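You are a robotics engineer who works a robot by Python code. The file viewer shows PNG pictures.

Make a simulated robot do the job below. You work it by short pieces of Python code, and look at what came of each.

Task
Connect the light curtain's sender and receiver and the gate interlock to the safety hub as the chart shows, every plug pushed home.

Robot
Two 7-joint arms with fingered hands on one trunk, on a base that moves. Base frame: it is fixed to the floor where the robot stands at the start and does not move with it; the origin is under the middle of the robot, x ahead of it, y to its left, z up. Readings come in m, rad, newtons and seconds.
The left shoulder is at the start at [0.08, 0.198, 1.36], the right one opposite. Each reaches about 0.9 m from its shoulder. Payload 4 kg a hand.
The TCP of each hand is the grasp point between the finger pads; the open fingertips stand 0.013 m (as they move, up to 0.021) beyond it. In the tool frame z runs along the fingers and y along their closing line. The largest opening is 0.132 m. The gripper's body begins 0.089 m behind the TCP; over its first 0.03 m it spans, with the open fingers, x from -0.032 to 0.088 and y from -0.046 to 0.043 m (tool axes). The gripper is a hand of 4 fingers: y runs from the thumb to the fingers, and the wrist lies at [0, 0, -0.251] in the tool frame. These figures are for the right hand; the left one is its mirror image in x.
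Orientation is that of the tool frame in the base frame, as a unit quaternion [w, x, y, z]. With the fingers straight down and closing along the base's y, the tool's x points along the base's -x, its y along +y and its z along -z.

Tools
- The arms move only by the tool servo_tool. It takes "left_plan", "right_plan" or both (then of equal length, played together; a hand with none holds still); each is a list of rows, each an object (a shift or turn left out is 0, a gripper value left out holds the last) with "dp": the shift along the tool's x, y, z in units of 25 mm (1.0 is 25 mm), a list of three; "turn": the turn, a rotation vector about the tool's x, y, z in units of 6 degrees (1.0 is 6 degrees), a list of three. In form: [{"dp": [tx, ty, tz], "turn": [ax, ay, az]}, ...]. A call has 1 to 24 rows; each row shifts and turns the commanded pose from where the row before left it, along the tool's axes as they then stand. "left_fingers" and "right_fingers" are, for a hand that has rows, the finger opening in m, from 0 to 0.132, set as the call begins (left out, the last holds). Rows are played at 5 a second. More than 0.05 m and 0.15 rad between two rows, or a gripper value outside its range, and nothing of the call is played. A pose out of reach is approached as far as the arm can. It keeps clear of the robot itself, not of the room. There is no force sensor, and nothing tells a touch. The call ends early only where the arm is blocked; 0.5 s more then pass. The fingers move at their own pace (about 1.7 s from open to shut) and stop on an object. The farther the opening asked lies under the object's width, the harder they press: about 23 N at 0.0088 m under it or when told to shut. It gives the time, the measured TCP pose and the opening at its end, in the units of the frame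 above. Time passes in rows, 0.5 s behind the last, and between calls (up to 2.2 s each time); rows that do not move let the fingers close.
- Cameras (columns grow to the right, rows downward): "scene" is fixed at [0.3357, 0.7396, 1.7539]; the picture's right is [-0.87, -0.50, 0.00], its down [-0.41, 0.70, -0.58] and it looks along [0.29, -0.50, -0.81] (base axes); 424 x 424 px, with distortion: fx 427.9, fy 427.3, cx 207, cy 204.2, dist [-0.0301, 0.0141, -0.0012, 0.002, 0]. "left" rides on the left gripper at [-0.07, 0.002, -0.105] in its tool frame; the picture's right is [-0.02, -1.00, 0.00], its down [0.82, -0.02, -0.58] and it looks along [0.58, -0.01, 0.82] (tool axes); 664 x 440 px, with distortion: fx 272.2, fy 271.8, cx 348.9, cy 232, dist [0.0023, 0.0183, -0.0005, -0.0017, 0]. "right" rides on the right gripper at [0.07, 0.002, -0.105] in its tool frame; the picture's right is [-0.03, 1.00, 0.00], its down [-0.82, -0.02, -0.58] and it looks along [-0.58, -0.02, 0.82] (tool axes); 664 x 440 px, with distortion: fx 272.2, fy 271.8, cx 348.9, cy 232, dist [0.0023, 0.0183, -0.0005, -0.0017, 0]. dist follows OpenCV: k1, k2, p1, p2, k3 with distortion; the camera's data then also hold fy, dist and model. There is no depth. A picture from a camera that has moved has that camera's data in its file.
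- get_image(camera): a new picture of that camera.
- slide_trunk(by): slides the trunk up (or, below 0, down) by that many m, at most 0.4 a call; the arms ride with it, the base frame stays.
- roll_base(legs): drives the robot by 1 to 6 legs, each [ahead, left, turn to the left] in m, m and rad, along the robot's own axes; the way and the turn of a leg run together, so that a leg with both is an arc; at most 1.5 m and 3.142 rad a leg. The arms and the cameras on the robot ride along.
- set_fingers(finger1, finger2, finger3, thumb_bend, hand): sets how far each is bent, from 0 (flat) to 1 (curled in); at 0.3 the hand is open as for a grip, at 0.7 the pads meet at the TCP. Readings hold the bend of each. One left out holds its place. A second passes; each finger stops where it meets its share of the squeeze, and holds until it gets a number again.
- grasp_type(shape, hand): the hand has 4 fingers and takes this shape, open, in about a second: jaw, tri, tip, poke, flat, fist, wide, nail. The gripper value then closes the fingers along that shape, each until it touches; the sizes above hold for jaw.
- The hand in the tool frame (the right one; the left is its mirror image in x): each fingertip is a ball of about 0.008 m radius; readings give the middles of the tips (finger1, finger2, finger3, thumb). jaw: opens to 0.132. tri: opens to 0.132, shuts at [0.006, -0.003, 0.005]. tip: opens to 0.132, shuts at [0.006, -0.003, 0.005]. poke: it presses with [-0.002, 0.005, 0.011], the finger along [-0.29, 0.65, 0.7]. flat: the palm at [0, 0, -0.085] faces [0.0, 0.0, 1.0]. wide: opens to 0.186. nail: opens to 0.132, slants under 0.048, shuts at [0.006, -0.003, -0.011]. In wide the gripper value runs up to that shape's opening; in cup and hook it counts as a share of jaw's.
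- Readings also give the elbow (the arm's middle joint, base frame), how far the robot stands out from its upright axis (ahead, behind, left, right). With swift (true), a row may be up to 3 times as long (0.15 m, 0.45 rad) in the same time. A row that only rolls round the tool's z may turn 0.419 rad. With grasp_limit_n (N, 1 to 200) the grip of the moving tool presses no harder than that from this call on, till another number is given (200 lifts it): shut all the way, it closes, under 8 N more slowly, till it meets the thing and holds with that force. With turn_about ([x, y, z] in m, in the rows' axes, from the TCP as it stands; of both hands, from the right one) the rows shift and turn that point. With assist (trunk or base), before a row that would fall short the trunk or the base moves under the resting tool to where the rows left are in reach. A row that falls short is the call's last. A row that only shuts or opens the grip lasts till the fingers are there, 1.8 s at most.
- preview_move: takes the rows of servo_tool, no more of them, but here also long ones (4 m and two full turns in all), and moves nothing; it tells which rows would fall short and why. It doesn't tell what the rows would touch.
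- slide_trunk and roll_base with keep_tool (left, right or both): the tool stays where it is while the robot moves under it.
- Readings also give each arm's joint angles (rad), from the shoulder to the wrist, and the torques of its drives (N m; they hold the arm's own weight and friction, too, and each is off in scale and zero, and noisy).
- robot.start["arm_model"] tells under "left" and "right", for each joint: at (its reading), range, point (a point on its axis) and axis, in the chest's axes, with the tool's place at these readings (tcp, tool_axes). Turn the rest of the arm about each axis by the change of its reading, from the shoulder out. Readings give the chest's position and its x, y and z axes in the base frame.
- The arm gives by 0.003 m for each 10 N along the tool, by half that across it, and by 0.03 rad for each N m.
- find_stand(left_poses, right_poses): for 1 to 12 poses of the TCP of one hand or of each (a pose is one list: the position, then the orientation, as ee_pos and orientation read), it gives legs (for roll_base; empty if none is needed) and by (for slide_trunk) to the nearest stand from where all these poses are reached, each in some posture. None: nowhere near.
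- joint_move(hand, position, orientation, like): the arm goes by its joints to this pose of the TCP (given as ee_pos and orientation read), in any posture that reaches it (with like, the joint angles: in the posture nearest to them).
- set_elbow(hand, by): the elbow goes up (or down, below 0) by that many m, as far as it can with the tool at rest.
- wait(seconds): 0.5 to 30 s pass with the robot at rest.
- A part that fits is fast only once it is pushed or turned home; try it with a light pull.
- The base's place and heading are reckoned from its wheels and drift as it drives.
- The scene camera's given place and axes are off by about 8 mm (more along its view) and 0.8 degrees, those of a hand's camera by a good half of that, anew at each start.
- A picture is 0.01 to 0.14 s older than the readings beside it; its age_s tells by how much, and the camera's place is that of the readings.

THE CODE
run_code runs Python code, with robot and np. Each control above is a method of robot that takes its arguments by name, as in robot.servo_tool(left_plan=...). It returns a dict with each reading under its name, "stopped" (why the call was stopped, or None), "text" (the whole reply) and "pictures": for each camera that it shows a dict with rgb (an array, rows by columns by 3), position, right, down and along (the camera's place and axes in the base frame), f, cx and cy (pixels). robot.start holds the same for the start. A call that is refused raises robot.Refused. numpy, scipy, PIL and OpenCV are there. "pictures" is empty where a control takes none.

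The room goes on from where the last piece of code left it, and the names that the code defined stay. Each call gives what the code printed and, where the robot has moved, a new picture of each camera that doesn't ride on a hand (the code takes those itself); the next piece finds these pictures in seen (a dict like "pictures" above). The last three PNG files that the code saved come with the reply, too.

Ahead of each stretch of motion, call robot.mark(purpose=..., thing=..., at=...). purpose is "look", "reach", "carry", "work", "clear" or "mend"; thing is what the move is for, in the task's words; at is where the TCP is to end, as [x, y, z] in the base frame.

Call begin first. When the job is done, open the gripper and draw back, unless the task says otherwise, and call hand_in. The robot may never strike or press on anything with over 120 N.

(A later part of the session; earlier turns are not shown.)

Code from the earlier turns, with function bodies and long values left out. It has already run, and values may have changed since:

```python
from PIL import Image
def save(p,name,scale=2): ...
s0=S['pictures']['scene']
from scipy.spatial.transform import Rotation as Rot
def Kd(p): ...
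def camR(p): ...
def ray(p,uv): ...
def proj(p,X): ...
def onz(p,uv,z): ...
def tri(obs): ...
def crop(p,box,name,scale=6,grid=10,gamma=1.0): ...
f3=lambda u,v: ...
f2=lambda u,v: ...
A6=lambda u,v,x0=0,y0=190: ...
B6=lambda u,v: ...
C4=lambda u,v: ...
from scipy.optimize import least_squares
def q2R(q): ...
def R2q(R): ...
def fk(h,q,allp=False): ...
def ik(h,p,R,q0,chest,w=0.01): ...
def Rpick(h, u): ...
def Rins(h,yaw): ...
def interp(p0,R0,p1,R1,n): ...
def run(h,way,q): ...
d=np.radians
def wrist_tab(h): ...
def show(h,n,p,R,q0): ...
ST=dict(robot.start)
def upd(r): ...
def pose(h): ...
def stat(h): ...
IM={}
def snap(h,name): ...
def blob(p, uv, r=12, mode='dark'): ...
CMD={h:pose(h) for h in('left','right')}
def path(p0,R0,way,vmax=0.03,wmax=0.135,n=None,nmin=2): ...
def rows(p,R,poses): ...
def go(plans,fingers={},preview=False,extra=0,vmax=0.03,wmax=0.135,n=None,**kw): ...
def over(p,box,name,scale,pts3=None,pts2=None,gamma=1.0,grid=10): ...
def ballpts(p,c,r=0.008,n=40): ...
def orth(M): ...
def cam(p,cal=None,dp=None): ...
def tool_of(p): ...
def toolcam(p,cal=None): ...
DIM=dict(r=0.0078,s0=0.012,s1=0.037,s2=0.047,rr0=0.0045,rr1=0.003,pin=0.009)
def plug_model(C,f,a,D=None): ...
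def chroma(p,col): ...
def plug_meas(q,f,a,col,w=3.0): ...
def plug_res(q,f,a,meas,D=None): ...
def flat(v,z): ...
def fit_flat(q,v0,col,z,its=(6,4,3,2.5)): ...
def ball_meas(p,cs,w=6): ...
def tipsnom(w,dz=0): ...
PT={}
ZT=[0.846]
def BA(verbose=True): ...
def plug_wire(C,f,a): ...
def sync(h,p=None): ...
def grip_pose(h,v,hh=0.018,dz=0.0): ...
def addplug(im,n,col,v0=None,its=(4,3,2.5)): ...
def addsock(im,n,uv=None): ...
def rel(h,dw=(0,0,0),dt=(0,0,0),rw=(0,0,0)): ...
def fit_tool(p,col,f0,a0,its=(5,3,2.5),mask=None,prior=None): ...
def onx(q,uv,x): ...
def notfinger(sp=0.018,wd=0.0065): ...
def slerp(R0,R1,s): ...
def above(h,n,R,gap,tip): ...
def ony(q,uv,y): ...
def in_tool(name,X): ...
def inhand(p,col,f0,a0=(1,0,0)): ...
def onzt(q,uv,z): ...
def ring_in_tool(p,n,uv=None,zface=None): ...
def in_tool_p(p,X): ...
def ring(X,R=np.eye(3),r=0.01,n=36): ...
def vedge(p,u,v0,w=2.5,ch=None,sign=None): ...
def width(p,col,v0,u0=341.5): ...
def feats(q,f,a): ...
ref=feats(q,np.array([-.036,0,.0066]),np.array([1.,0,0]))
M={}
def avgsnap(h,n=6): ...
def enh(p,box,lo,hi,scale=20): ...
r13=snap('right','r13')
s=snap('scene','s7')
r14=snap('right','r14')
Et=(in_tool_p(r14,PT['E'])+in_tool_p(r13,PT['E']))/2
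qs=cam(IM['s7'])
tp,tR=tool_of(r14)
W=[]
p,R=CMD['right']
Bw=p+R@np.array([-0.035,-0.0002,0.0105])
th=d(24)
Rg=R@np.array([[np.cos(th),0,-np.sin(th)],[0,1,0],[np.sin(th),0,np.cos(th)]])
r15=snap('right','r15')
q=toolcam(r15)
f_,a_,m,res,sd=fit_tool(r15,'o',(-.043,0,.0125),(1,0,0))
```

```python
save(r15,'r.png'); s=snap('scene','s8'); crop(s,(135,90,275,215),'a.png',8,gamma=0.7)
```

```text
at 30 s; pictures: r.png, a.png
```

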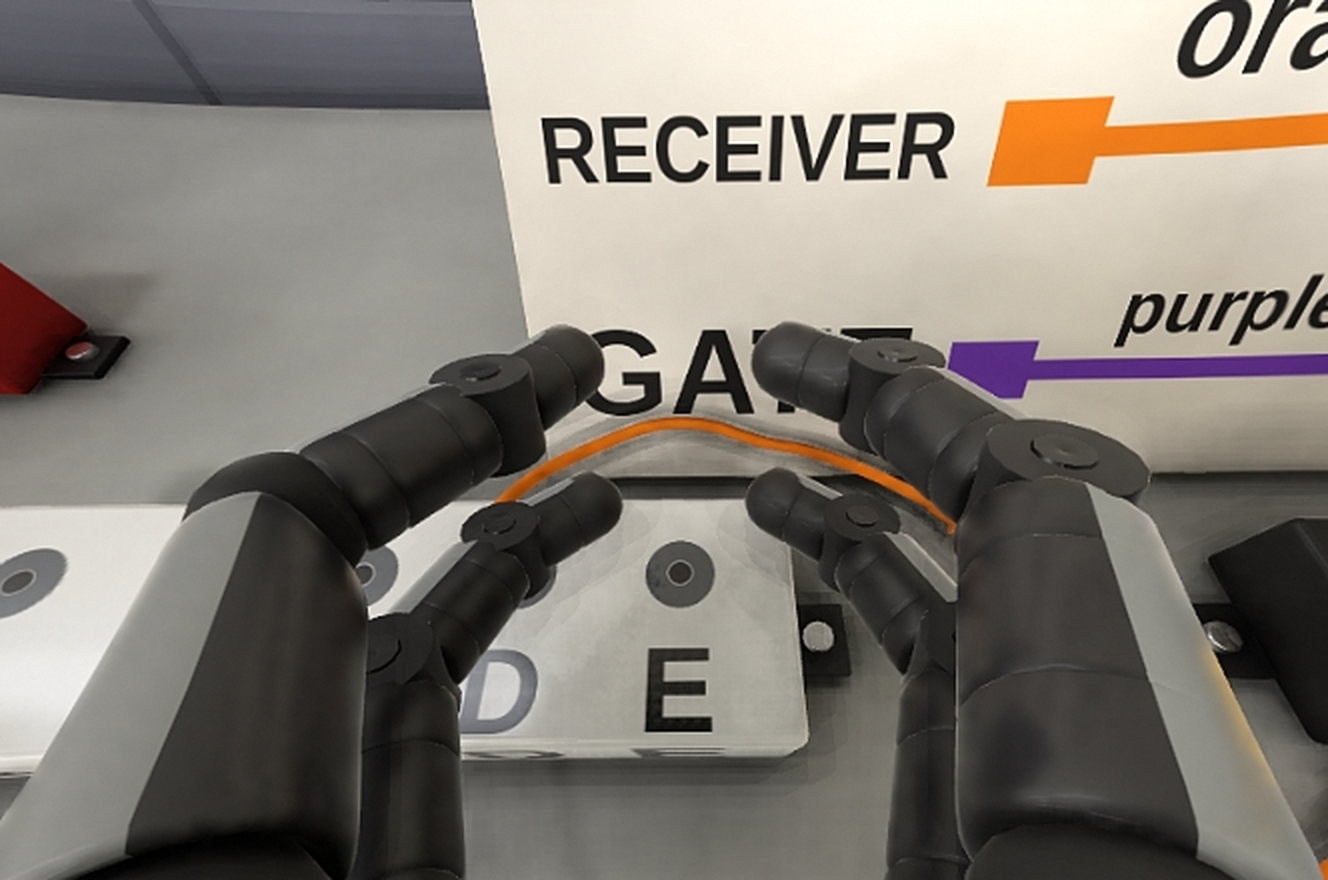

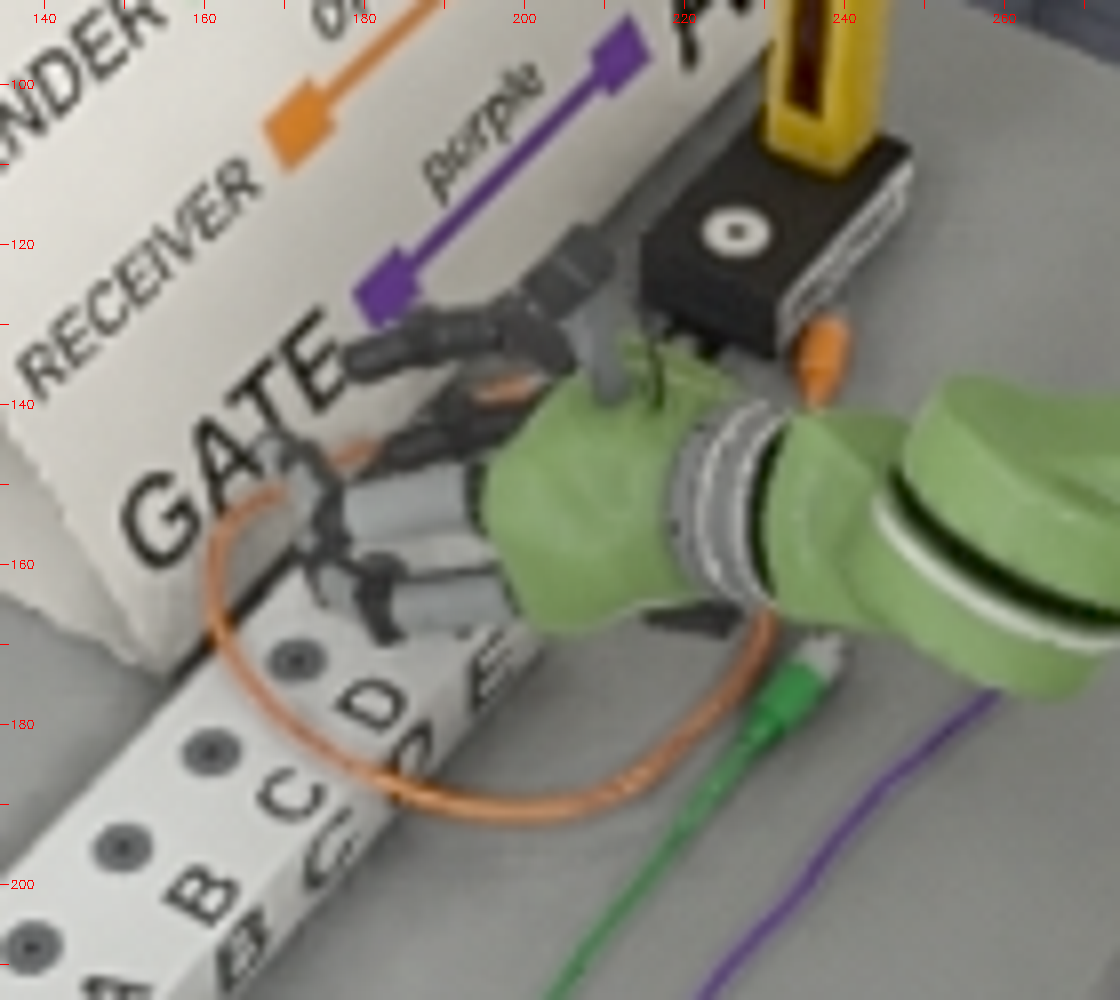

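```python
def Rpitch(h,yaw,pitch):
    R=Rins(h,yaw); ax=np.array([-np.sin(yaw),np.cos(yaw),0]); return Rot.from_rotvec(ax*pitch).as_matrix()@R
Rv=Rpitch('right',d(-3),d(52))
way=[((0.775,0.085,0.975),slerp(CMD['right'][1],Rv,.4)),((0.77,0.0,0.975),Rv)]
go({'right':way},preview=True)
robot.mark(purpose='mend',thing="the orange plug that fell beside the safety hub",at=[0.77,0.0,0.975])
r=go({'right':way})
r16=snap('right','r16'); save(r16,'r.png'); s=snap('scene','s9'); crop(s,(135,90,275,215),'a.png',8,gamma=0.7)
```

```text
6 rows every row is in reach
right fingertips at the last pose, as now bent (base frame): [[0.786, -0.024, 0.981], [0.758, -0.022, 0.958], [0.76, 0.023, 0.958], [0.789, 0.022, 0.981]]
right err mm [ 3.9  0.4 -2.7] deg [-0.27 -0.42  0.24]
right t 32.2 p [0.7739 0.0004 0.9723] z [ 0.6207 -0.0334 -0.7833] x [ 0.7825 -0.035   0.6216] w 0.0306 
  q [-0.031, -0.859, 1.545, 1.101, 2.717, 1.319, -1.861] tau [-0.63, 6.16, 12.55, 6.65, -0.09, -0.56, 0.06] elbow [0.3116, -0.0008, 1.1395] chest [0.2252, 0.197, 1.3549] 
  tips [[0.0181, 0.0233, 0.0042], [-0.018, 0.0227, 0.0048], [-0.0172, -0.023, 0.0049], [0.0184, -0.0223, 0.005]] [0.61, 0.61, 0.61, 0.61]
at 32 s; pictures: scene, r.png, a.png
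```

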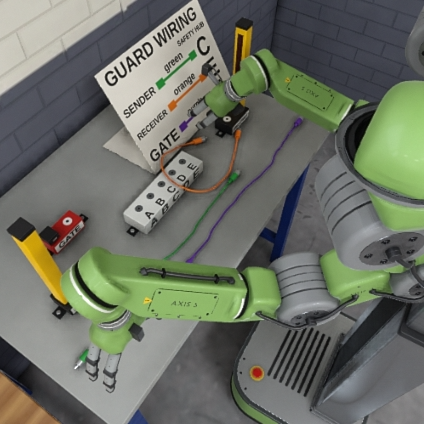

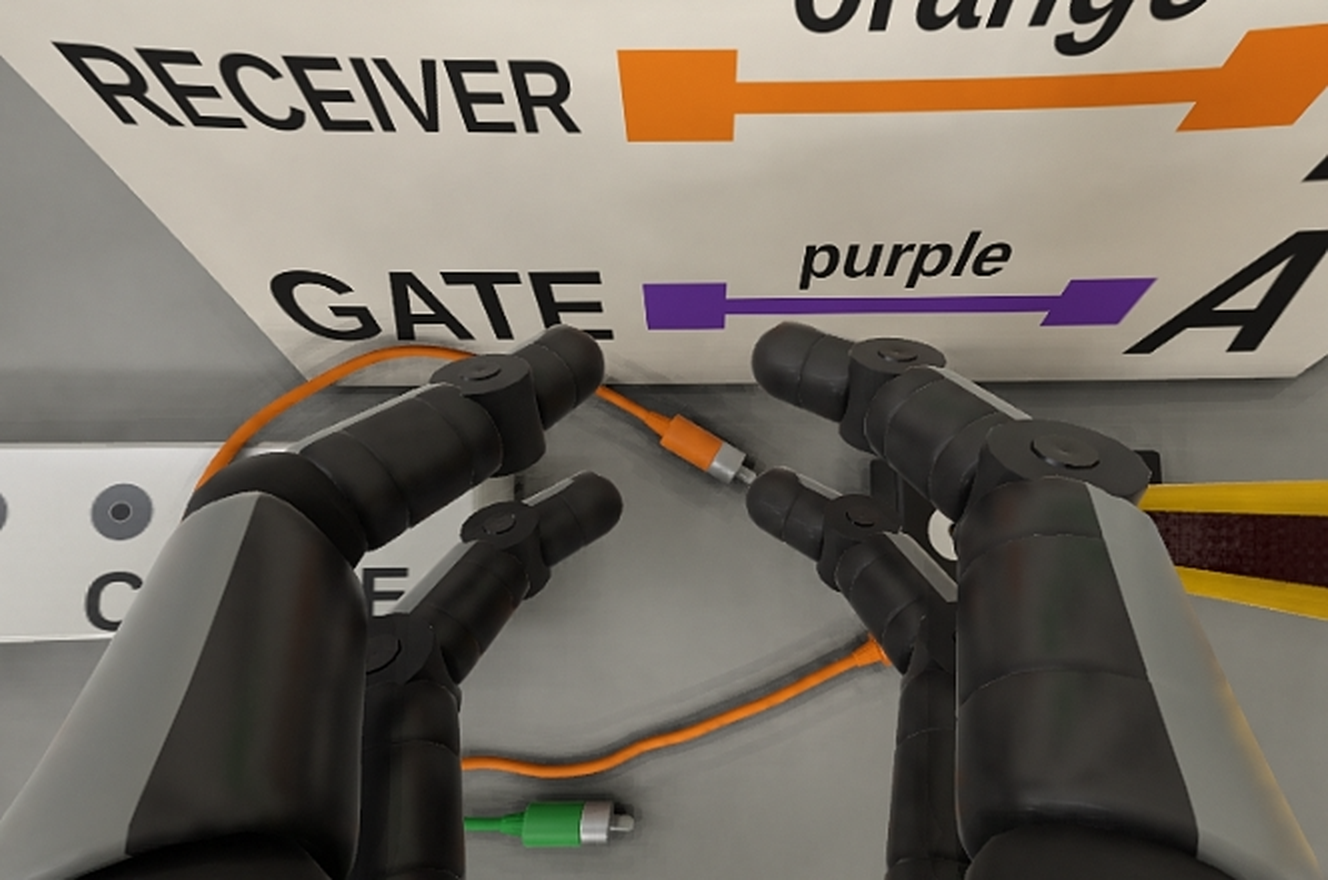

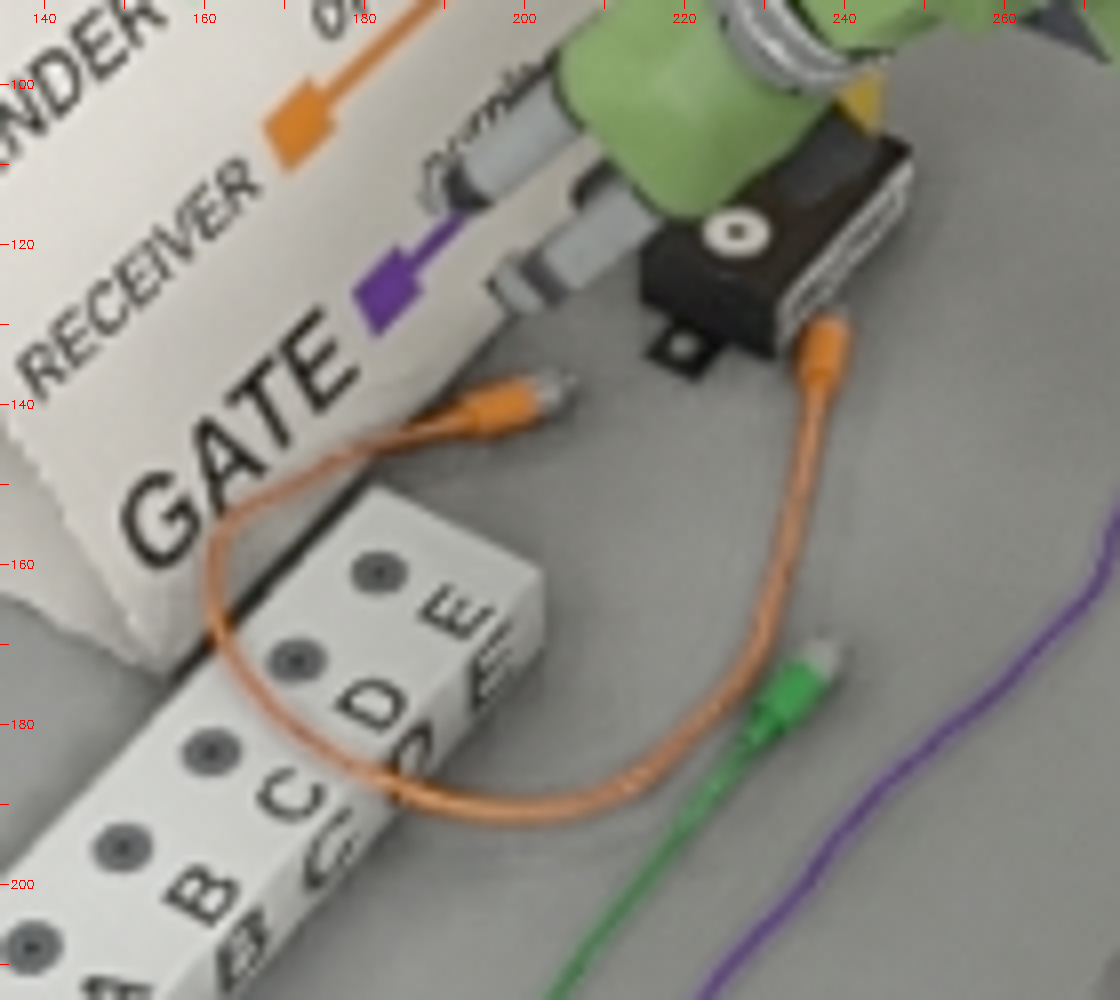

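```python
q=cam(r16); zc=ZT[0]+DIM['r']; qs=cam(IM['s9'])
def initflat(q,uf,ur):
    a=onz(q,uf,zc); b=onz(q,ur,zc); return np.array([a[0],a[1],np.arctan2(*(a-b)[1::-1])])
for n,qq,uf,ur,col in[('o1',q,f2(738,468),f2(668,428),'o'),('gR',q,f2(610,823),f2(524,824),'g'),('o1s',qs,(204.5,138.8),(193,141.3),'o'),('o2s',qs,(238.3,127),(236.5,138),'o')]:
    v,m,res=fit_flat(qq,initflat(qq,uf,ur),col,zc,(3,2,2)); print(n,v,np.degrees(v[2]),m[2].sum(),res.std())
print('chart foot',onz(q,f2(320,385),.853),onz(q,f2(700,382),.853),onz(q,f2(1295,377),.853))
print('chart top-left',tri([(cam(s0),f3(285,230)),(cam(s0),f3(285,230))])[0] if 0 else [onz(cam(s0),f3(285,230),z) for z in(1.12,1.14)])
print('GATE box',tri([(q,f2(685,305)),(qs,(135+385/8,90+293/8))]),'RECV box',tri([(q,f2(678,95)),(qs,(135+300/8,90+125/8))]))
print('o2 relief',onz(q,f2(858,658),zc),onz(q,f2(878,650),zc))
for uv in[(600,390),(470,355),(400,350)]: print(onz(q,f2(*uv),.865))
crop(r16,(315,195,395,255),'a.png',12)
```

```text
o1 [ 0.7745 -0.0192 -2.1744] -124.58568466274976 33 0.06050083445207942
gR [ 0.6335  0.0427 -1.6319] -93.50000215979077 33 0.11969315871802336
o1s [ 0.7725 -0.0199 -2.2406] -128.37480641448377 29 0.07361182852666862
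o2s [ 0.7055 -0.1053 -1.2303] -70.49074778008583 29 0.11703006772528514
chart foot [0.8239 0.1595 0.853 ] [ 0.8143 -0.0063  0.853 ] [ 0.7979 -0.2625  0.853 ]
chart top-left [array([0.963 , 0.1571, 1.12  ]), array([0.9431, 0.1755, 1.14  ])]
GATE box (array([ 0.8337, -0.0024,  0.8909]), [0.0018330216136766989, 0.0018330216136767635]) RECV box (array([ 0.8655, -0.0038,  0.9544]), [0.0019809419458105843, 0.0019809419458105943])
o2 relief [ 0.6921 -0.0641  0.8584] [ 0.6948 -0.0727  0.8584]
[0.8111 0.0359 0.865 ]
[0.8296 0.0892 0.865 ]
[0.8336 0.1181 0.865 ]
at 32 s; pictures: a.png
```

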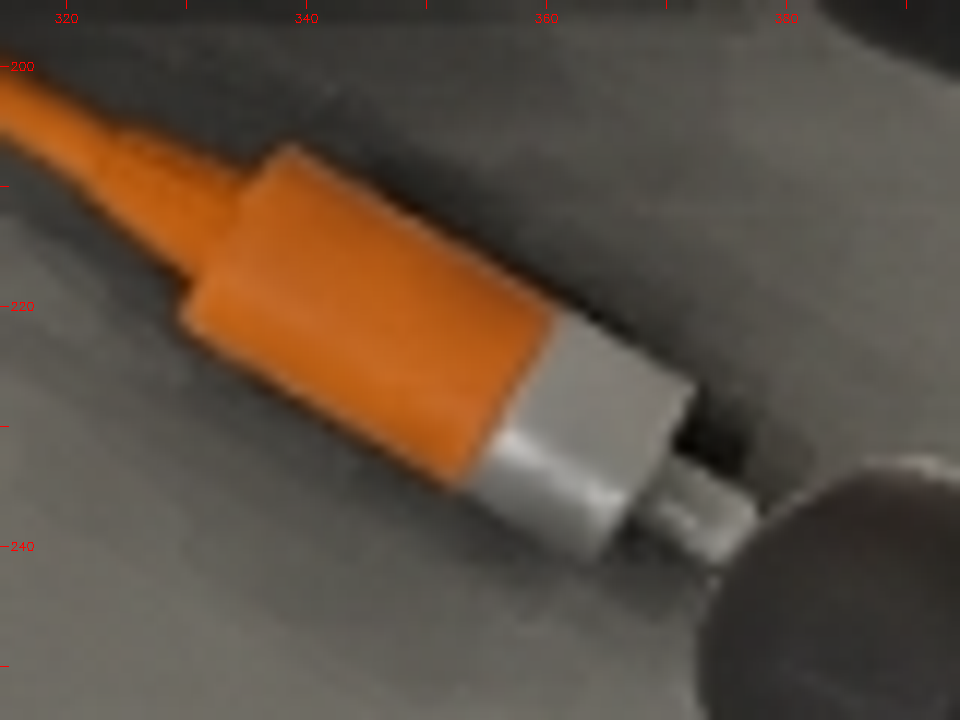

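```python
chest=np.array([0.226,0.198,1.357])
def chart_clear(X):  # signed distance to the chart's face
    n=np.array([-0.897,0.052,0.44]); return (X-np.array([0.8143,-0.0063,0.853]))@n
POSTS=[np.array([0.741,-0.159]),np.array([0.784,0.563])]
def handpts(h,p,R):
    s=1 if h=='right' else -1
    L=[((s*.018,y,.005),.009) for y in(.022,-.022)]+[((-s*.018,y,.005),.009) for y in(.022,-.022)]+[((x,y,-.045),.014) for x in(.018,-.018) for y in(.045,-.045)]+[((s*.075,0,-.105),.022),((0,0,-.115),.05),((0,0,-.18),.045),((0,0,-.251),.058)]
    return [(p+R@np.array(a),r) for a,r in L]
def clear(h,p,R):
    c=[9,9,9]
    for X,r in handpts(h,p,R):
        if X[1]-r<0.18 and X[2]<1.16+r: c[0]=min(c[0],chart_clear(X)-r)
        for P in POSTS: c[1]=min(c[1],np.linalg.norm(np.r_[np.maximum(np.abs(X[:2]-P)-.015,0),max(X[2]-1.16,0)])-r)
        if X[0]+r>0.49: c[2]=min(c[2],X[2]-r-.852)
    return np.array(c)
def jpath(h,q0,q1,n=12,show=True):
    for s in np.linspace(0,1,n+1):
        q=np.array(q0)+(np.array(q1)-np.array(q0))*s; p,R=fk(h,q); p=p+chest
        if show: print('%.2f'%s,p.round(3),'z',R[:,2].round(2),'clear chart/post/table',clear(h,p,R).round(3))
qn=np.array(ST['right_joint angles']); print(fk('right',qn)[0]+chest,pose('right')[0])
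u1=np.array([np.cos(-2.1744),np.sin(-2.1744),0])
for P in[(0.755,-0.025,0.93),(0.64,0.02,0.95)]:
    q1=show('right','hover',P,Rpick('right',u1),[0,-.3,1.0,1.1,.8,-2.2,1.2]); jpath('right',qn,q1,8)
```

```text
[0.7735 0.0019 0.9742] [0.7739 0.0004 0.9723]
right hover [ 0.05 -0.08  1.08  0.85  0.88 -2.36  1.43] err 0.000 elbow [ 0.45 -0.01  1.13] wrist [ 0.76 -0.02  1.18] slope 10
0.00 [0.774 0.002 0.974] z [ 0.62 -0.03 -0.78] clear chart/post/table [0.069 0.088 0.098]
0.12 [ 0.85  -0.06   1.059] z [ 0.86 -0.26 -0.43] clear chart/post/table [0.038 0.05  0.177]
0.25 [ 0.893 -0.055  1.161] z [ 0.97 -0.23 -0.01] clear chart/post/table [0.037 0.068 0.255]
0.38 [0.908 0.011 1.23 ] z [0.96 0.05 0.26] clear chart/post/table [0.119 0.097 0.254]
0.50 [0.901 0.101 1.231] z [0.87 0.42 0.27] clear chart/post/table [0.118 0.088 0.254]
0.62 [0.879 0.168 1.162] z [ 0.71  0.7  -0.01] clear chart/post/table [0.053 0.079 0.256]
0.75 [0.847 0.17  1.056] z [ 0.51  0.73 -0.45] clear chart/post/table [0.035 0.073 0.171]
0.88 [0.804 0.099 0.963] z [ 0.27  0.47 -0.84] clear chart/post/table [0.033 0.068 0.086]
1.00 [ 0.755 -0.025  0.93 ] z [ 0. -0. -1.] clear chart/post/table [0.049 0.063 0.064]
right hover [-0.06 -0.68  1.45  1.15  0.97 -2.48  1.63] err 0.000 elbow [0.34 0.   1.13] wrist [0.64 0.02 1.2 ] slope 13
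0.00 [0.774 0.002 0.974] z [ 0.62 -0.03 -0.78] clear chart/post/table [0.069 0.088 0.098]
0.12 [ 0.841 -0.05   1.07 ] z [ 0.88 -0.24 -0.42] clear chart/post/table [0.051 0.053 0.189]
0.25 [ 0.87  -0.033  1.182] z [ 0.98 -0.18  0.02] clear chart/post/table [0.069 0.082 0.268]
0.38 [0.864 0.044 1.258] z [0.95 0.12 0.3 ] clear chart/post/table [0.219 0.129 0.272]
0.50 [0.831 0.144 1.262] z [0.8  0.51 0.3 ] clear chart/post/table [0.256 0.13  0.276]
0.62 [0.784 0.216 1.193] z [0.61 0.8  0.01] clear chart/post/table [0.195 0.13  0.28 ]
0.75 [0.734 0.22  1.084] z [ 0.4   0.81 -0.44] clear chart/post/table [0.152 0.131 0.2  ]
0.88 [0.685 0.147 0.987] z [ 0.19  0.51 -0.84] clear chart/post/table [0.152 0.131 0.111]
1.00 [0.64 0.02 0.95] z [ 0. -0. -1.] clear chart/post/table [0.163 0.123 0.084]
at 32 s; pictures: none, as the robot has not moved
```

```python
def jmove(h,p,R,like):
    r=upd(robot.joint_move(hand=h,position=[float(x) for x in p],orientation=[float(x) for x in R2q(R)],like=[float(x) for x in like]))
    CMD[h]=(np.array(p,float),R); pp,RR=pose(h); print(h,'err mm',((pp-p)*1000).round(1),np.degrees(Rot.from_matrix(RR@R.T).as_rotvec()).round(2)); stat(h); return r
P=np.array([0.735,-0.025,0.94]); Rk=Rpick('right',u1)
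q1=show('right','hover',P,Rk,[0,-.3,1.2,1.0,.8,-2.3,1.4]); jpath('right',qn,q1,4)
robot.mark(purpose='mend',thing="the orange plug that fell beside the safety hub",at=[0.77,-0.025,0.865])
r=jmove('right',P,Rk,q1)
r17=snap('right','r17'); save(r17,'r.png')
v,m,res=fit_flat(cam(r17),(0.7745,-0.0192,-2.1744),'o',zc,(5,3,2)); print(v,m[2].sum(),res.std())
```

```text
right hover [ 0.06 -0.2   1.22  0.85  0.9  -2.39  1.45] err 0.000 elbow [ 0.43 -0.01  1.14] wrist [ 0.74 -0.02  1.19] slope 10
0.00 [0.774 0.002 0.974] z [ 0.62 -0.03 -0.78] clear chart/post/table [0.069 0.088 0.098]
0.25 [ 0.89  -0.054  1.168] z [ 0.97 -0.23 -0.01] clear chart/post/table [0.043 0.068 0.26 ]
0.50 [0.89  0.103 1.241] z [0.86 0.43 0.27] clear chart/post/table [0.13  0.091 0.262]
0.75 [0.831 0.172 1.067] z [ 0.5   0.74 -0.45] clear chart/post/table [0.054 0.075 0.182]
1.00 [ 0.735 -0.025  0.94 ] z [ 0. -0. -1.] clear chart/post/table [0.071 0.065 0.074]
right err mm [ 0.3  0.4 -0.5] [-0.1  -0.05 -0.13]
right t 37.5 p [ 0.7353 -0.0246  0.9395] z [ 0.0009 -0.0018 -1.    ] x [ 0.5695  0.822  -0.0009] w 0.0306 
  q [0.052, -0.293, 1.682, 0.271, 0.684, -2.039, 1.232] tau [-0.48, 10.61, 13.17, 6.39, 0.12, -0.08, 0.05] elbow [0.4268, -0.0075, 1.2005] chest [0.2273, 0.1975, 1.3552] 
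  tips [[0.0181, 0.0233, 0.0042], [-0.018, 0.0227, 0.0048], [-0.0172, -0.023, 0.0049], [0.0184, -0.0223, 0.005]] [0.61, 0.61, 0.61, 0.61]
[ 0.7742 -0.0205 -2.1762] 33 0.09483698792505373
at 38 s; pictures: scene, r.png
```

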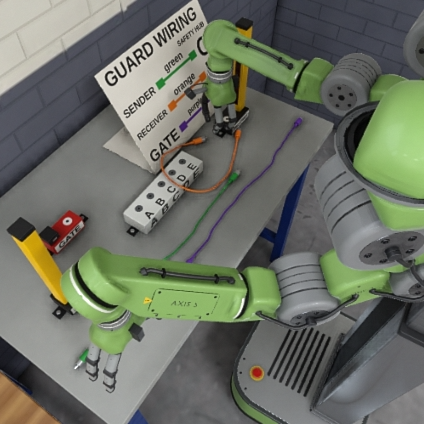

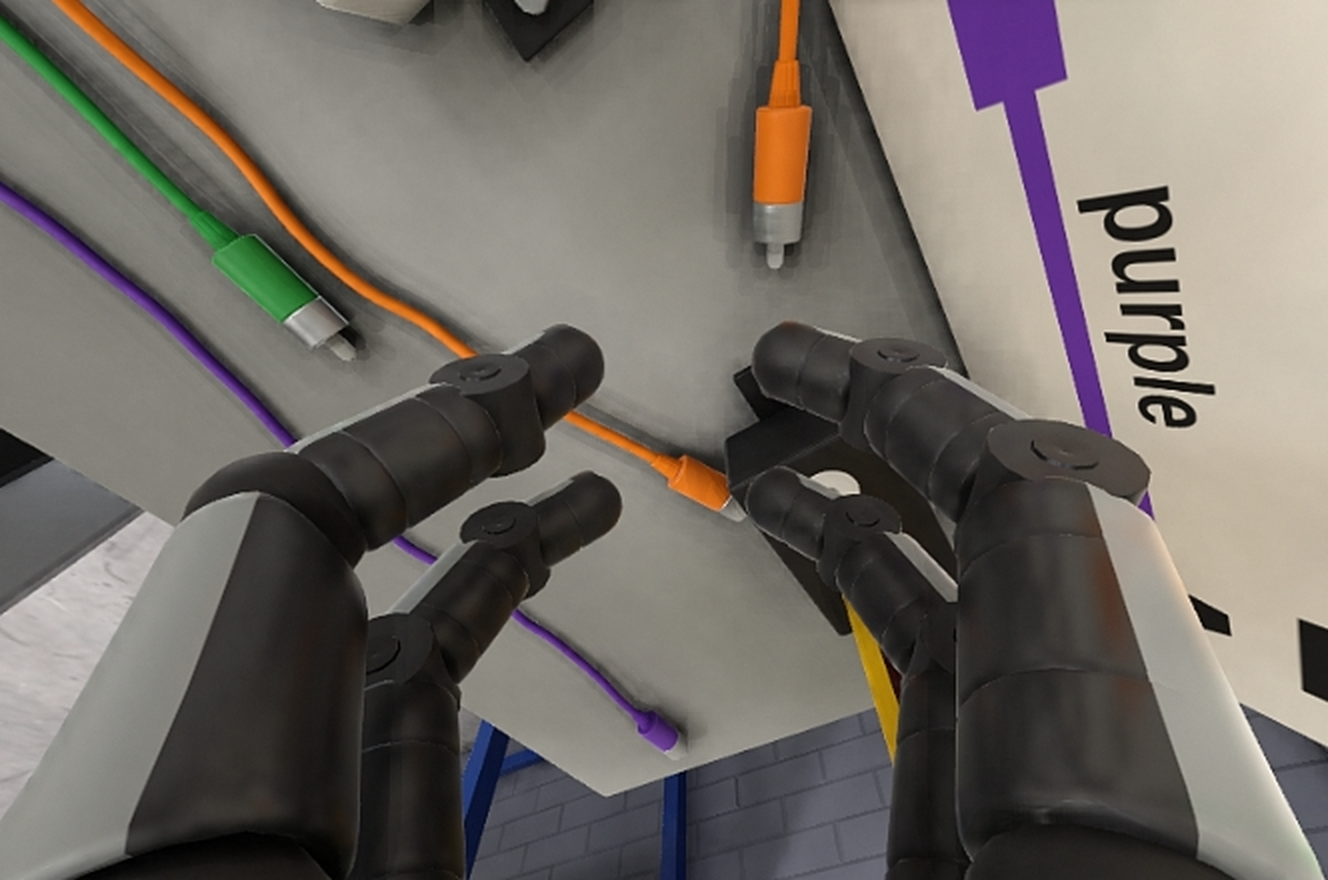

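```python
def U(yaw): return np.array([np.cos(yaw),np.sin(yaw),0])
v=np.array([0.7743,-0.020,-2.175]); Rk=Rpick('right',U(v[2]-d(4)))
pin=np.array([v[0],v[1],0])-U(v[2])*0.0095
P=pin-Rk@[0.018,0.001,0]; P[2]=0.8665
r=go({'right':[(P+[0,0,0.035],Rk),(P+[0,0,0.012],Rk)]},{'right':0.025},vmax=0.02,grasp_limit_n=10)
r18=snap('right','r18'); save(r18,'r.png')
v2,m,res=fit_flat(cam(r18),v,'o',zc,(6,4,2)); print(v2,m[2].sum(),res.std(),in_tool_p(r18,flat(v2,zc)[0]-U(v2[2])*0.0095))
```

```text
right err mm [-0.4  1.5  1. ] deg [-0.15  0.05 -0.05]
right t 39.1 p [ 0.7673 -0.0241  0.8795] z [-0.0009 -0.0027 -1.    ] x [ 0.6248  0.7808 -0.0027] w 0.0252 
  q [0.045, -0.08, 1.381, 0.244, 0.595, -1.874, 1.222] tau [-0.44, 13.2, 12.85, 6.14, -0.03, 0.08, -0.02] elbow [0.4628, -0.0096, 1.1749] chest [0.2267, 0.197, 1.3528] 
  tips [[0.0172, 0.0204, 0.0052], [-0.0179, 0.0204, 0.0047], [-0.0179, -0.0197, 0.0048], [0.0184, -0.0197, 0.0051]] [0.63, 0.63, 0.63, 0.62]
[ 0.7741 -0.0206 -2.1695] 33 0.13702551836712293 [0.0172 0.003  0.0203]
at 39 s; pictures: scene, r.png
```

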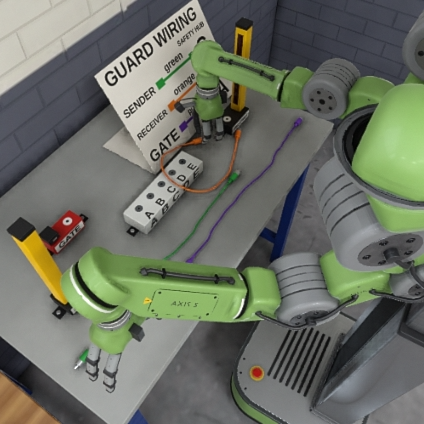

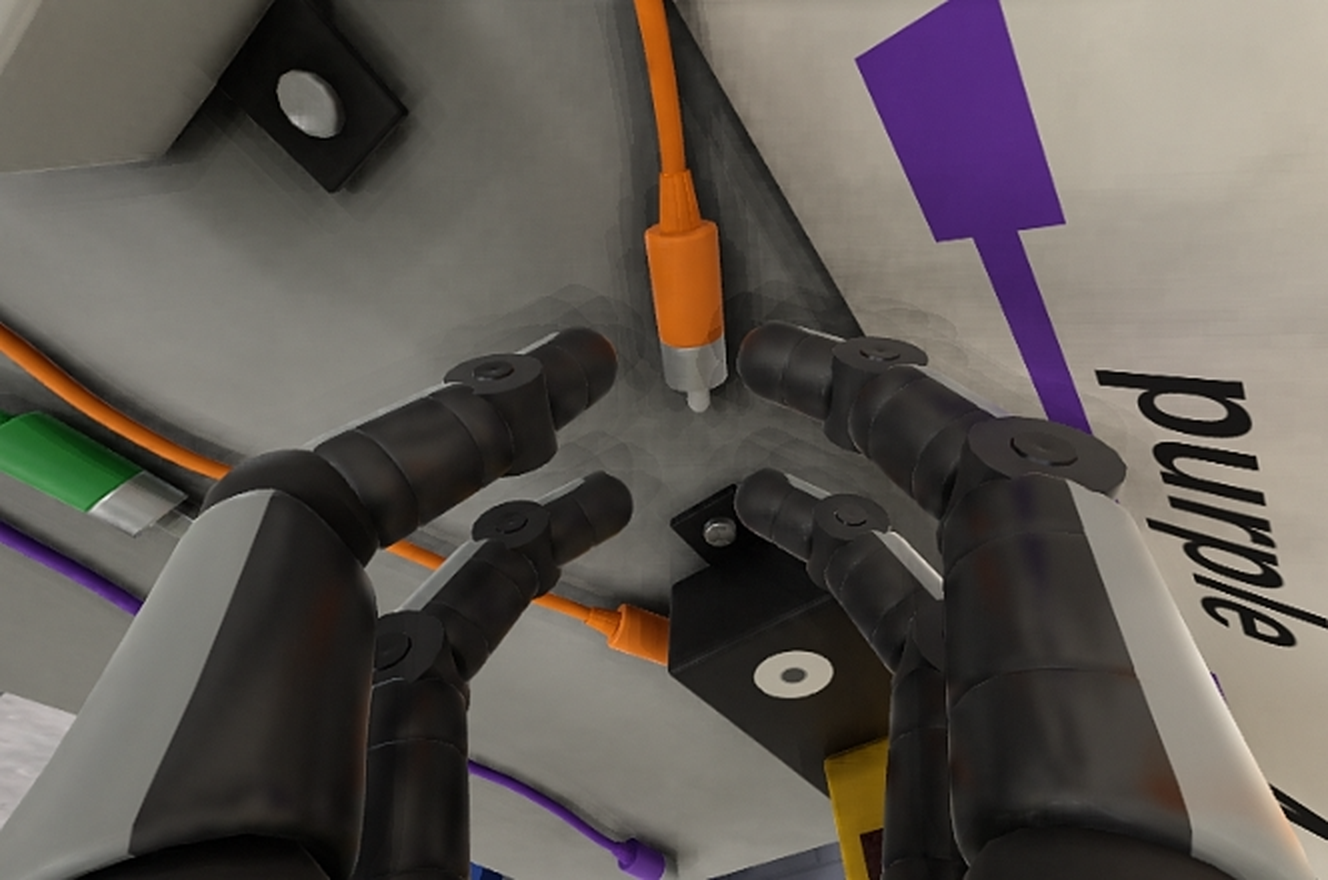

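```python
addsock('r18','recv',f2(793,674))
r=go({'right':[rel('right',dt=(0,0.0015,0.0142))]},n=2)
r=go({'right':[rel('right')]},{'right':0.005},n=1)
r19=snap('right','r19'); crop(r19,(260,80,430,280),'a.png',5,gamma=.7)
```

```text
r18 recv pred [394.9 337.5] got [396.25 336.77] (23.3, 39.6, 84, 0.004)
right err mm [0.5 0.4 0.3] deg [-0.15  0.05 -0.05]
right t 39.9 p [ 0.7694 -0.0262  0.8646] z [-0.0009 -0.0027 -1.    ] x [ 0.6248  0.7808 -0.0027] w 0.0252 
  q [0.049, -0.059, 1.332, 0.244, 0.576, -1.834, 1.201] tau [0.04, 12.45, 12.76, 6.32, -0.03, 0.1, -0.02] elbow [0.4667, -0.0119, 1.1663] chest [0.227, 0.1969, 1.3528] 
  tips [[0.0172, 0.0204, 0.0052], [-0.0179, 0.0204, 0.0047], [-0.0179, -0.0197, 0.0048], [0.0184, -0.0197, 0.0051]] [0.63, 0.63, 0.63, 0.62]
right err mm [0.4 0.3 0.3] deg [-0.21 -0.1  -0.05]
right t 41.2 p [ 0.7693 -0.0263  0.8646] z [ 0.0017 -0.0036 -1.    ] x [ 0.6248  0.7808 -0.0017] w 0.0097 
  q [0.049, -0.059, 1.332, 0.244, 0.576, -1.834, 1.199] tau [-0.23, 13.09, 13.09, 6.08, 0.04, 0.02, 0.02] elbow [0.4667, -0.0119, 1.1663] chest [0.2268, 0.197, 1.3527] 
  tips [[0.0182, 0.0137, 0.005], [-0.0181, 0.0073, 0.0019], [-0.0176, -0.0054, 0.0017], [0.0183, -0.0116, 0.005]] [0.67, 0.71, 0.72, 0.67]
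at 41 s; pictures: scene, a.png
```

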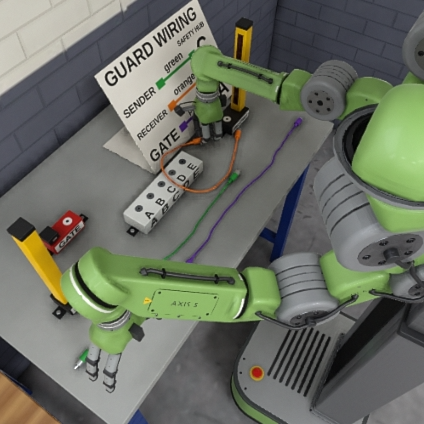

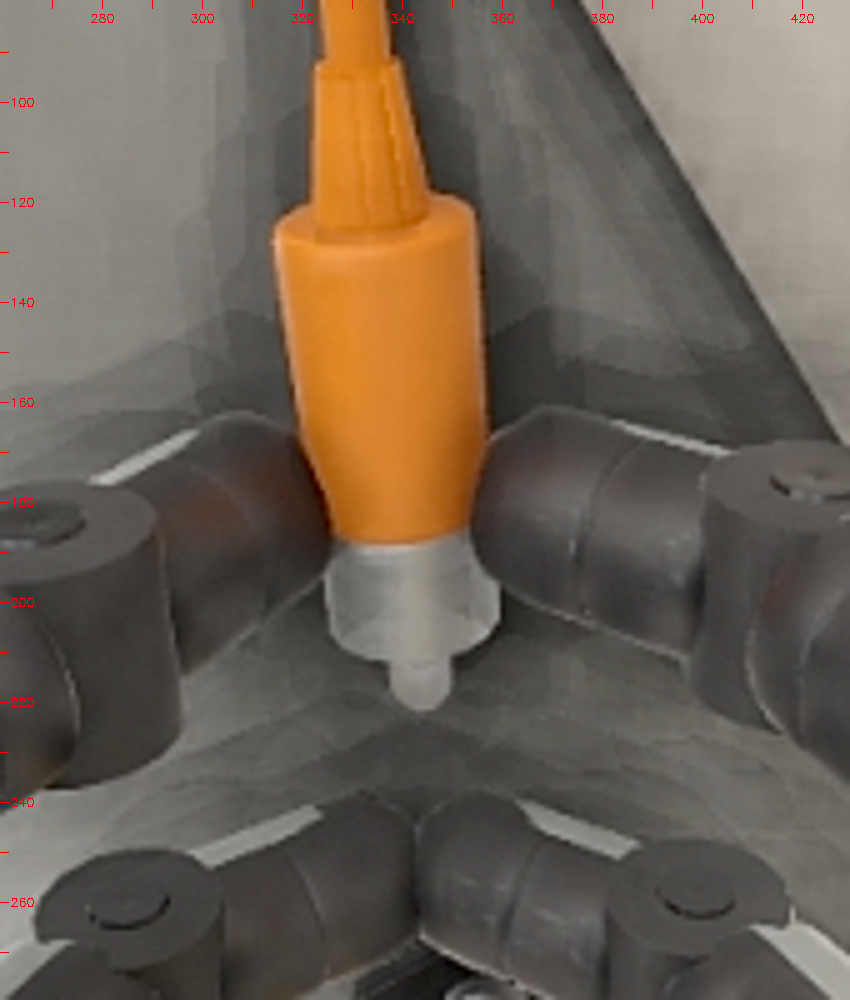

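```python
p,R=CMD['right']; R2=Rpick('right',U(d(-150))); P2=np.array([0.713,-0.002,0])-R2@[0.018,0,0]; P2[2]=p[2]+0.003
way=[((p+P2)/2+[0,0.004,0.014],slerp(R,R2,.5)),(P2+[0,0,0.002],R2)]
r=go({'right':way},vmax=0.02)
r20=snap('right','r20'); save(r20,'r.png'); s=snap('scene','s10'); crop(s,(135,90,275,215),'a.png',8,gamma=0.7)
```

```text
right err mm [ 0.7 -2.2 -0. ] deg [ 0.13  0.39 -0.09]
right t 42.9 p [ 0.6981 -0.0132  0.8693] z [-0.0068  0.0023 -1.    ] x [ 0.8668  0.4986 -0.0048] w 0.0096 
  q [0.028, -0.478, 1.667, 0.323, 0.581, -1.838, 1.597] tau [0.23, 9.48, 12.73, 5.83, 0.12, -0.08, 0.01] elbow [0.3965, -0.0024, 1.1733] chest [0.2262, 0.1971, 1.3527] 
  tips [[0.0182, 0.013, 0.0051], [-0.0181, 0.0073, 0.0019], [-0.0176, -0.0054, 0.0017], [0.0183, -0.0116, 0.005]] [0.67, 0.71, 0.72, 0.67]
at 43 s; pictures: scene, r.png, a.png
```

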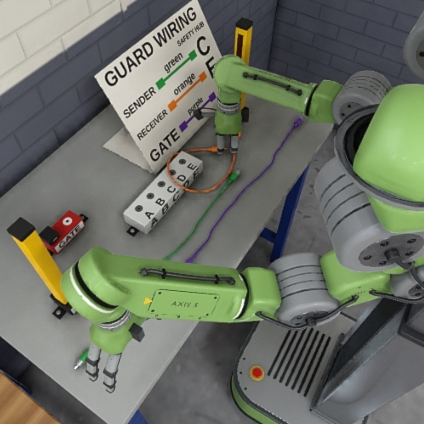

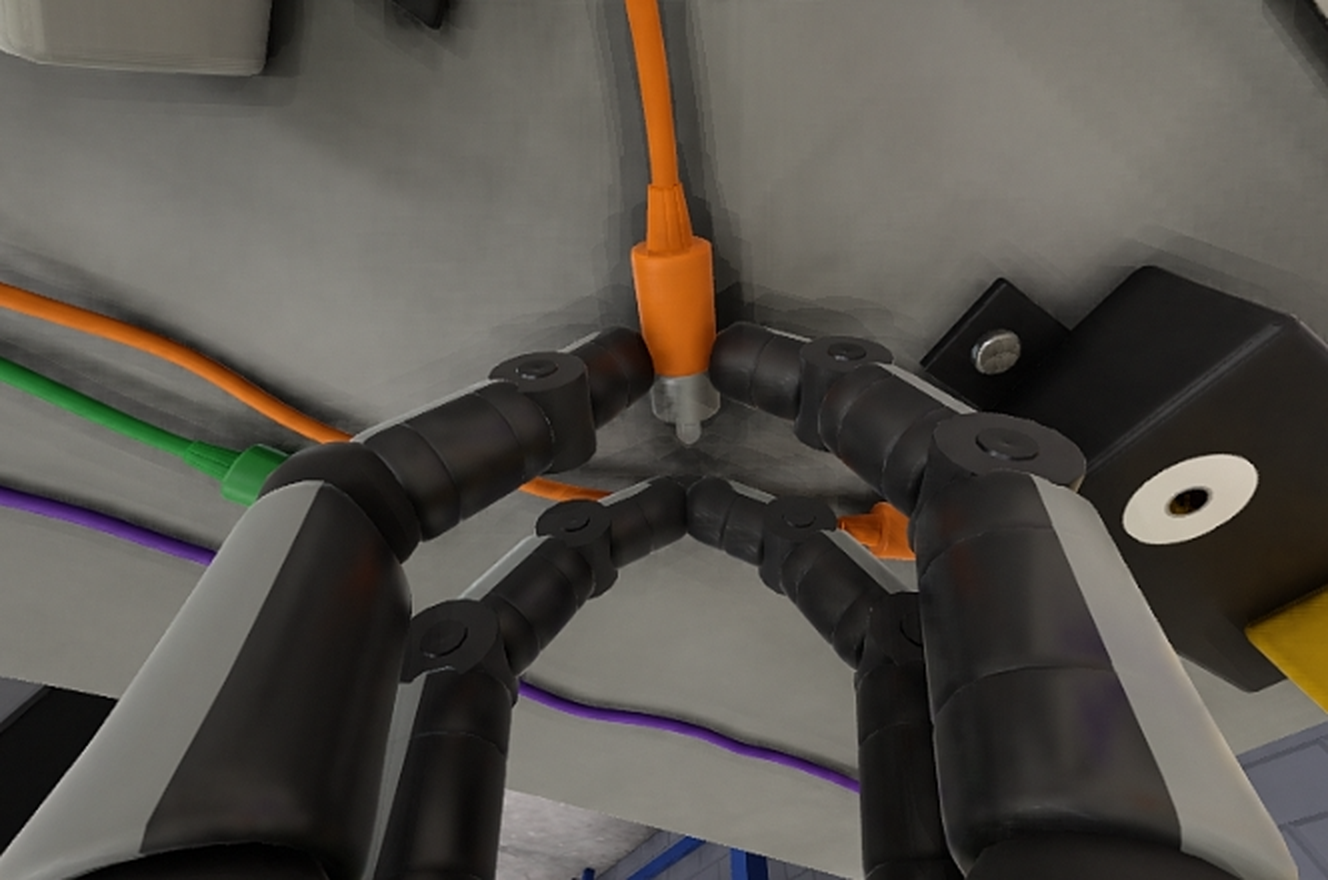

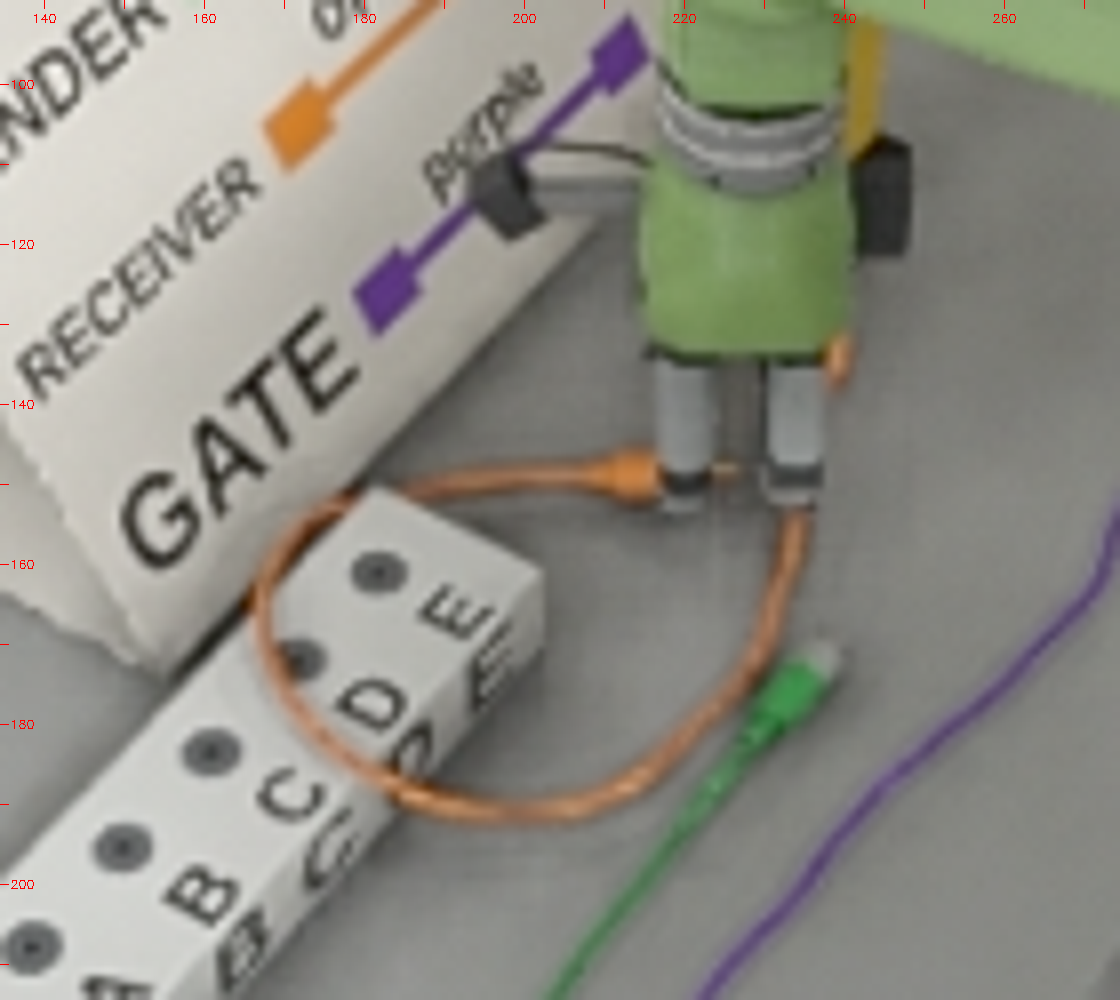

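```python
addsock('r20','recv',f2(1190,500))
r=go({'right':[rel('right',dw=(0,0,-0.002))]},{'right':0.026},n=1,extra=2)
p,R=CMD['right']; R3=Rpick('right',U(d(-146)))
r=go({'right':[(p+[0.008,0.005,0.018],R),(p+R@[0.064,-0.003,0]+[0,0,0.018],R3)]},vmax=0.025)
r21=snap('right','r21'); save(r21,'r.png')
```

```text
r20 recv pred [590.2 250.9] got [594.41 249.16] (37.5, 71.2, 66, 0.004)
right err mm [ 0.2 -0.7  0.2] deg [ 0.13  0.39 -0.09]
right t 44.0 p [ 0.6976 -0.0117  0.8675] z [-0.0068  0.0023 -1.    ] x [ 0.8668  0.4986 -0.0048] w 0.023 
  q [0.026, -0.482, 1.658, 0.347, 0.59, -1.854, 1.604] tau [-0.13, 8.94, 12.95, 6.03, 0.07, 0.03, 0.01] elbow [0.3978, -0.0054, 1.1664] chest [0.2259, 0.1972, 1.3483] 
  tips [[0.0182, 0.0196, 0.0049], [-0.0185, 0.0164, 0.004], [-0.0178, -0.0161, 0.0036], [0.0184, -0.0193, 0.0052]] [0.63, 0.65, 0.66, 0.63]
right err mm [ 0.2 -0.1 -0.9] deg [-0.03  0.11  0.19]
right t 45.5 p [0.7515 0.0235 0.8844] z [-0.0019 -0.0006 -1.    ] x [ 0.8272  0.5619 -0.0019] w 0.0252 
  q [-0.059, -0.176, 1.504, 0.225, 0.604, -1.887, 1.632] tau [0.11, 11.57, 13.23, 6.35, 0.01, 0.1, -0.02] elbow [0.4452, 0.0077, 1.1786] chest [0.2262, 0.1974, 1.3483] 
  tips [[0.0184, 0.0212, 0.0051], [-0.0182, 0.0203, 0.0053], [-0.0179, -0.0213, 0.0044], [0.0186, -0.0211, 0.0048]] [0.62, 0.62, 0.62, 0.62]
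at 46 s; pictures: scene, r.png
```

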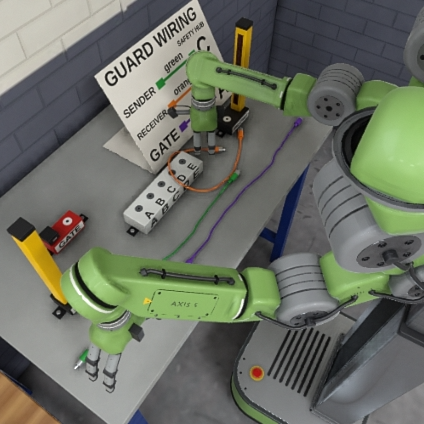

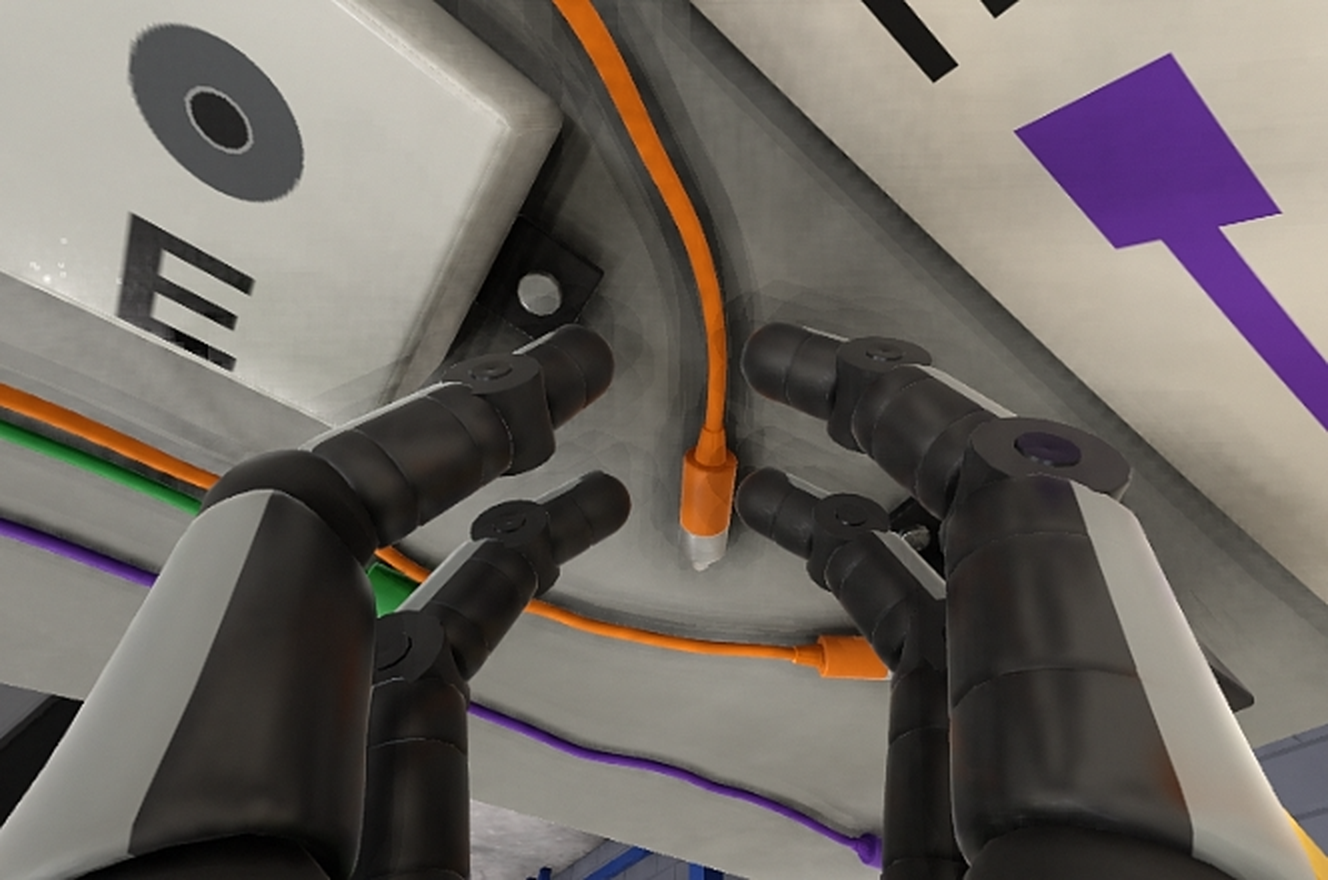

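```python
addsock('r21','E',f2(217,115))
def flat_in_tool(p,col,f0,ang0=0,its=(8,5,3,2.5),zt=None):
    """plug lying on the table seen from a vertical hand: x, y, z and yaw in the tool frame"""
    q=toolcam(p); tp,tR=tool_of(p); up=tR.T@np.array([0,0,1.]); sg=1 if p['cam']=='right' else -1
    def un(x):
        a=np.array([sg*np.cos(x[3]),np.sin(x[3]),0]); a=a-up*(a@up); return x[:3],a/np.linalg.norm(a)
    x=np.r_[f0,ang0]
    for w in its:
        m=plug_meas(q,*un(x),col,w)
        def fn(x):
            e=plug_res(q,*un(x),m)/.3; return np.r_[np.sign(e)*np.sqrt(2*(np.sqrt(1+e**2)-1)),((tp+tR@x[:3])[2]-zc)/.001]
        x=least_squares(fn,x,x_scale=[.001]*3+[.03]).x
    f,a=un(x); e=plug_res(q,f,a,m); print('face',f,'yaw %.1f'%np.degrees(x[3]),'n',len(e),'rms %.2f'%e.std(),'world',tp+tR@f); return f,a,m
q=toolcam(r21); f0=onzt(q,f2(704,558),0.026)
f_,a_,m=flat_in_tool(r21,'o',f0,0.05,its=(4,3,2.5))
over(q,(320,190,390,300),'a.png',8,plug_wire(q['position'],f_,a_),gamma=.7)
def align(h,f,a,s=0.0395,zt=0.0058):
    """pose that puts the plug's point s at the pin-side finger pair"""
    p,R=CMD[h]; sg=1 if h=='right' else -1
    ang=np.arctan2(a[1]*sg,a[0]*sg); R1=R@Rot.from_rotvec([0,0,ang]).as_matrix(); X=p+R@(f+a*s)
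    return X-R1@np.array([-sg*0.018,0,zt]),R1
print(align('right',f_,a_)[0],CMD['right'][0])
```

```text
r21 E pred [105.9  55.5] got [122.46  66.79] (52.9, 75.0, 161, 0.047)
face [-0.0537  0.0044  0.0267] yaw 4.7 n 33 rms 0.22 world [ 0.7083 -0.0114  0.8578]
[0.7595 0.0181 0.8644] [0.7513 0.0236 0.8853]
at 46 s; pictures: a.png
```

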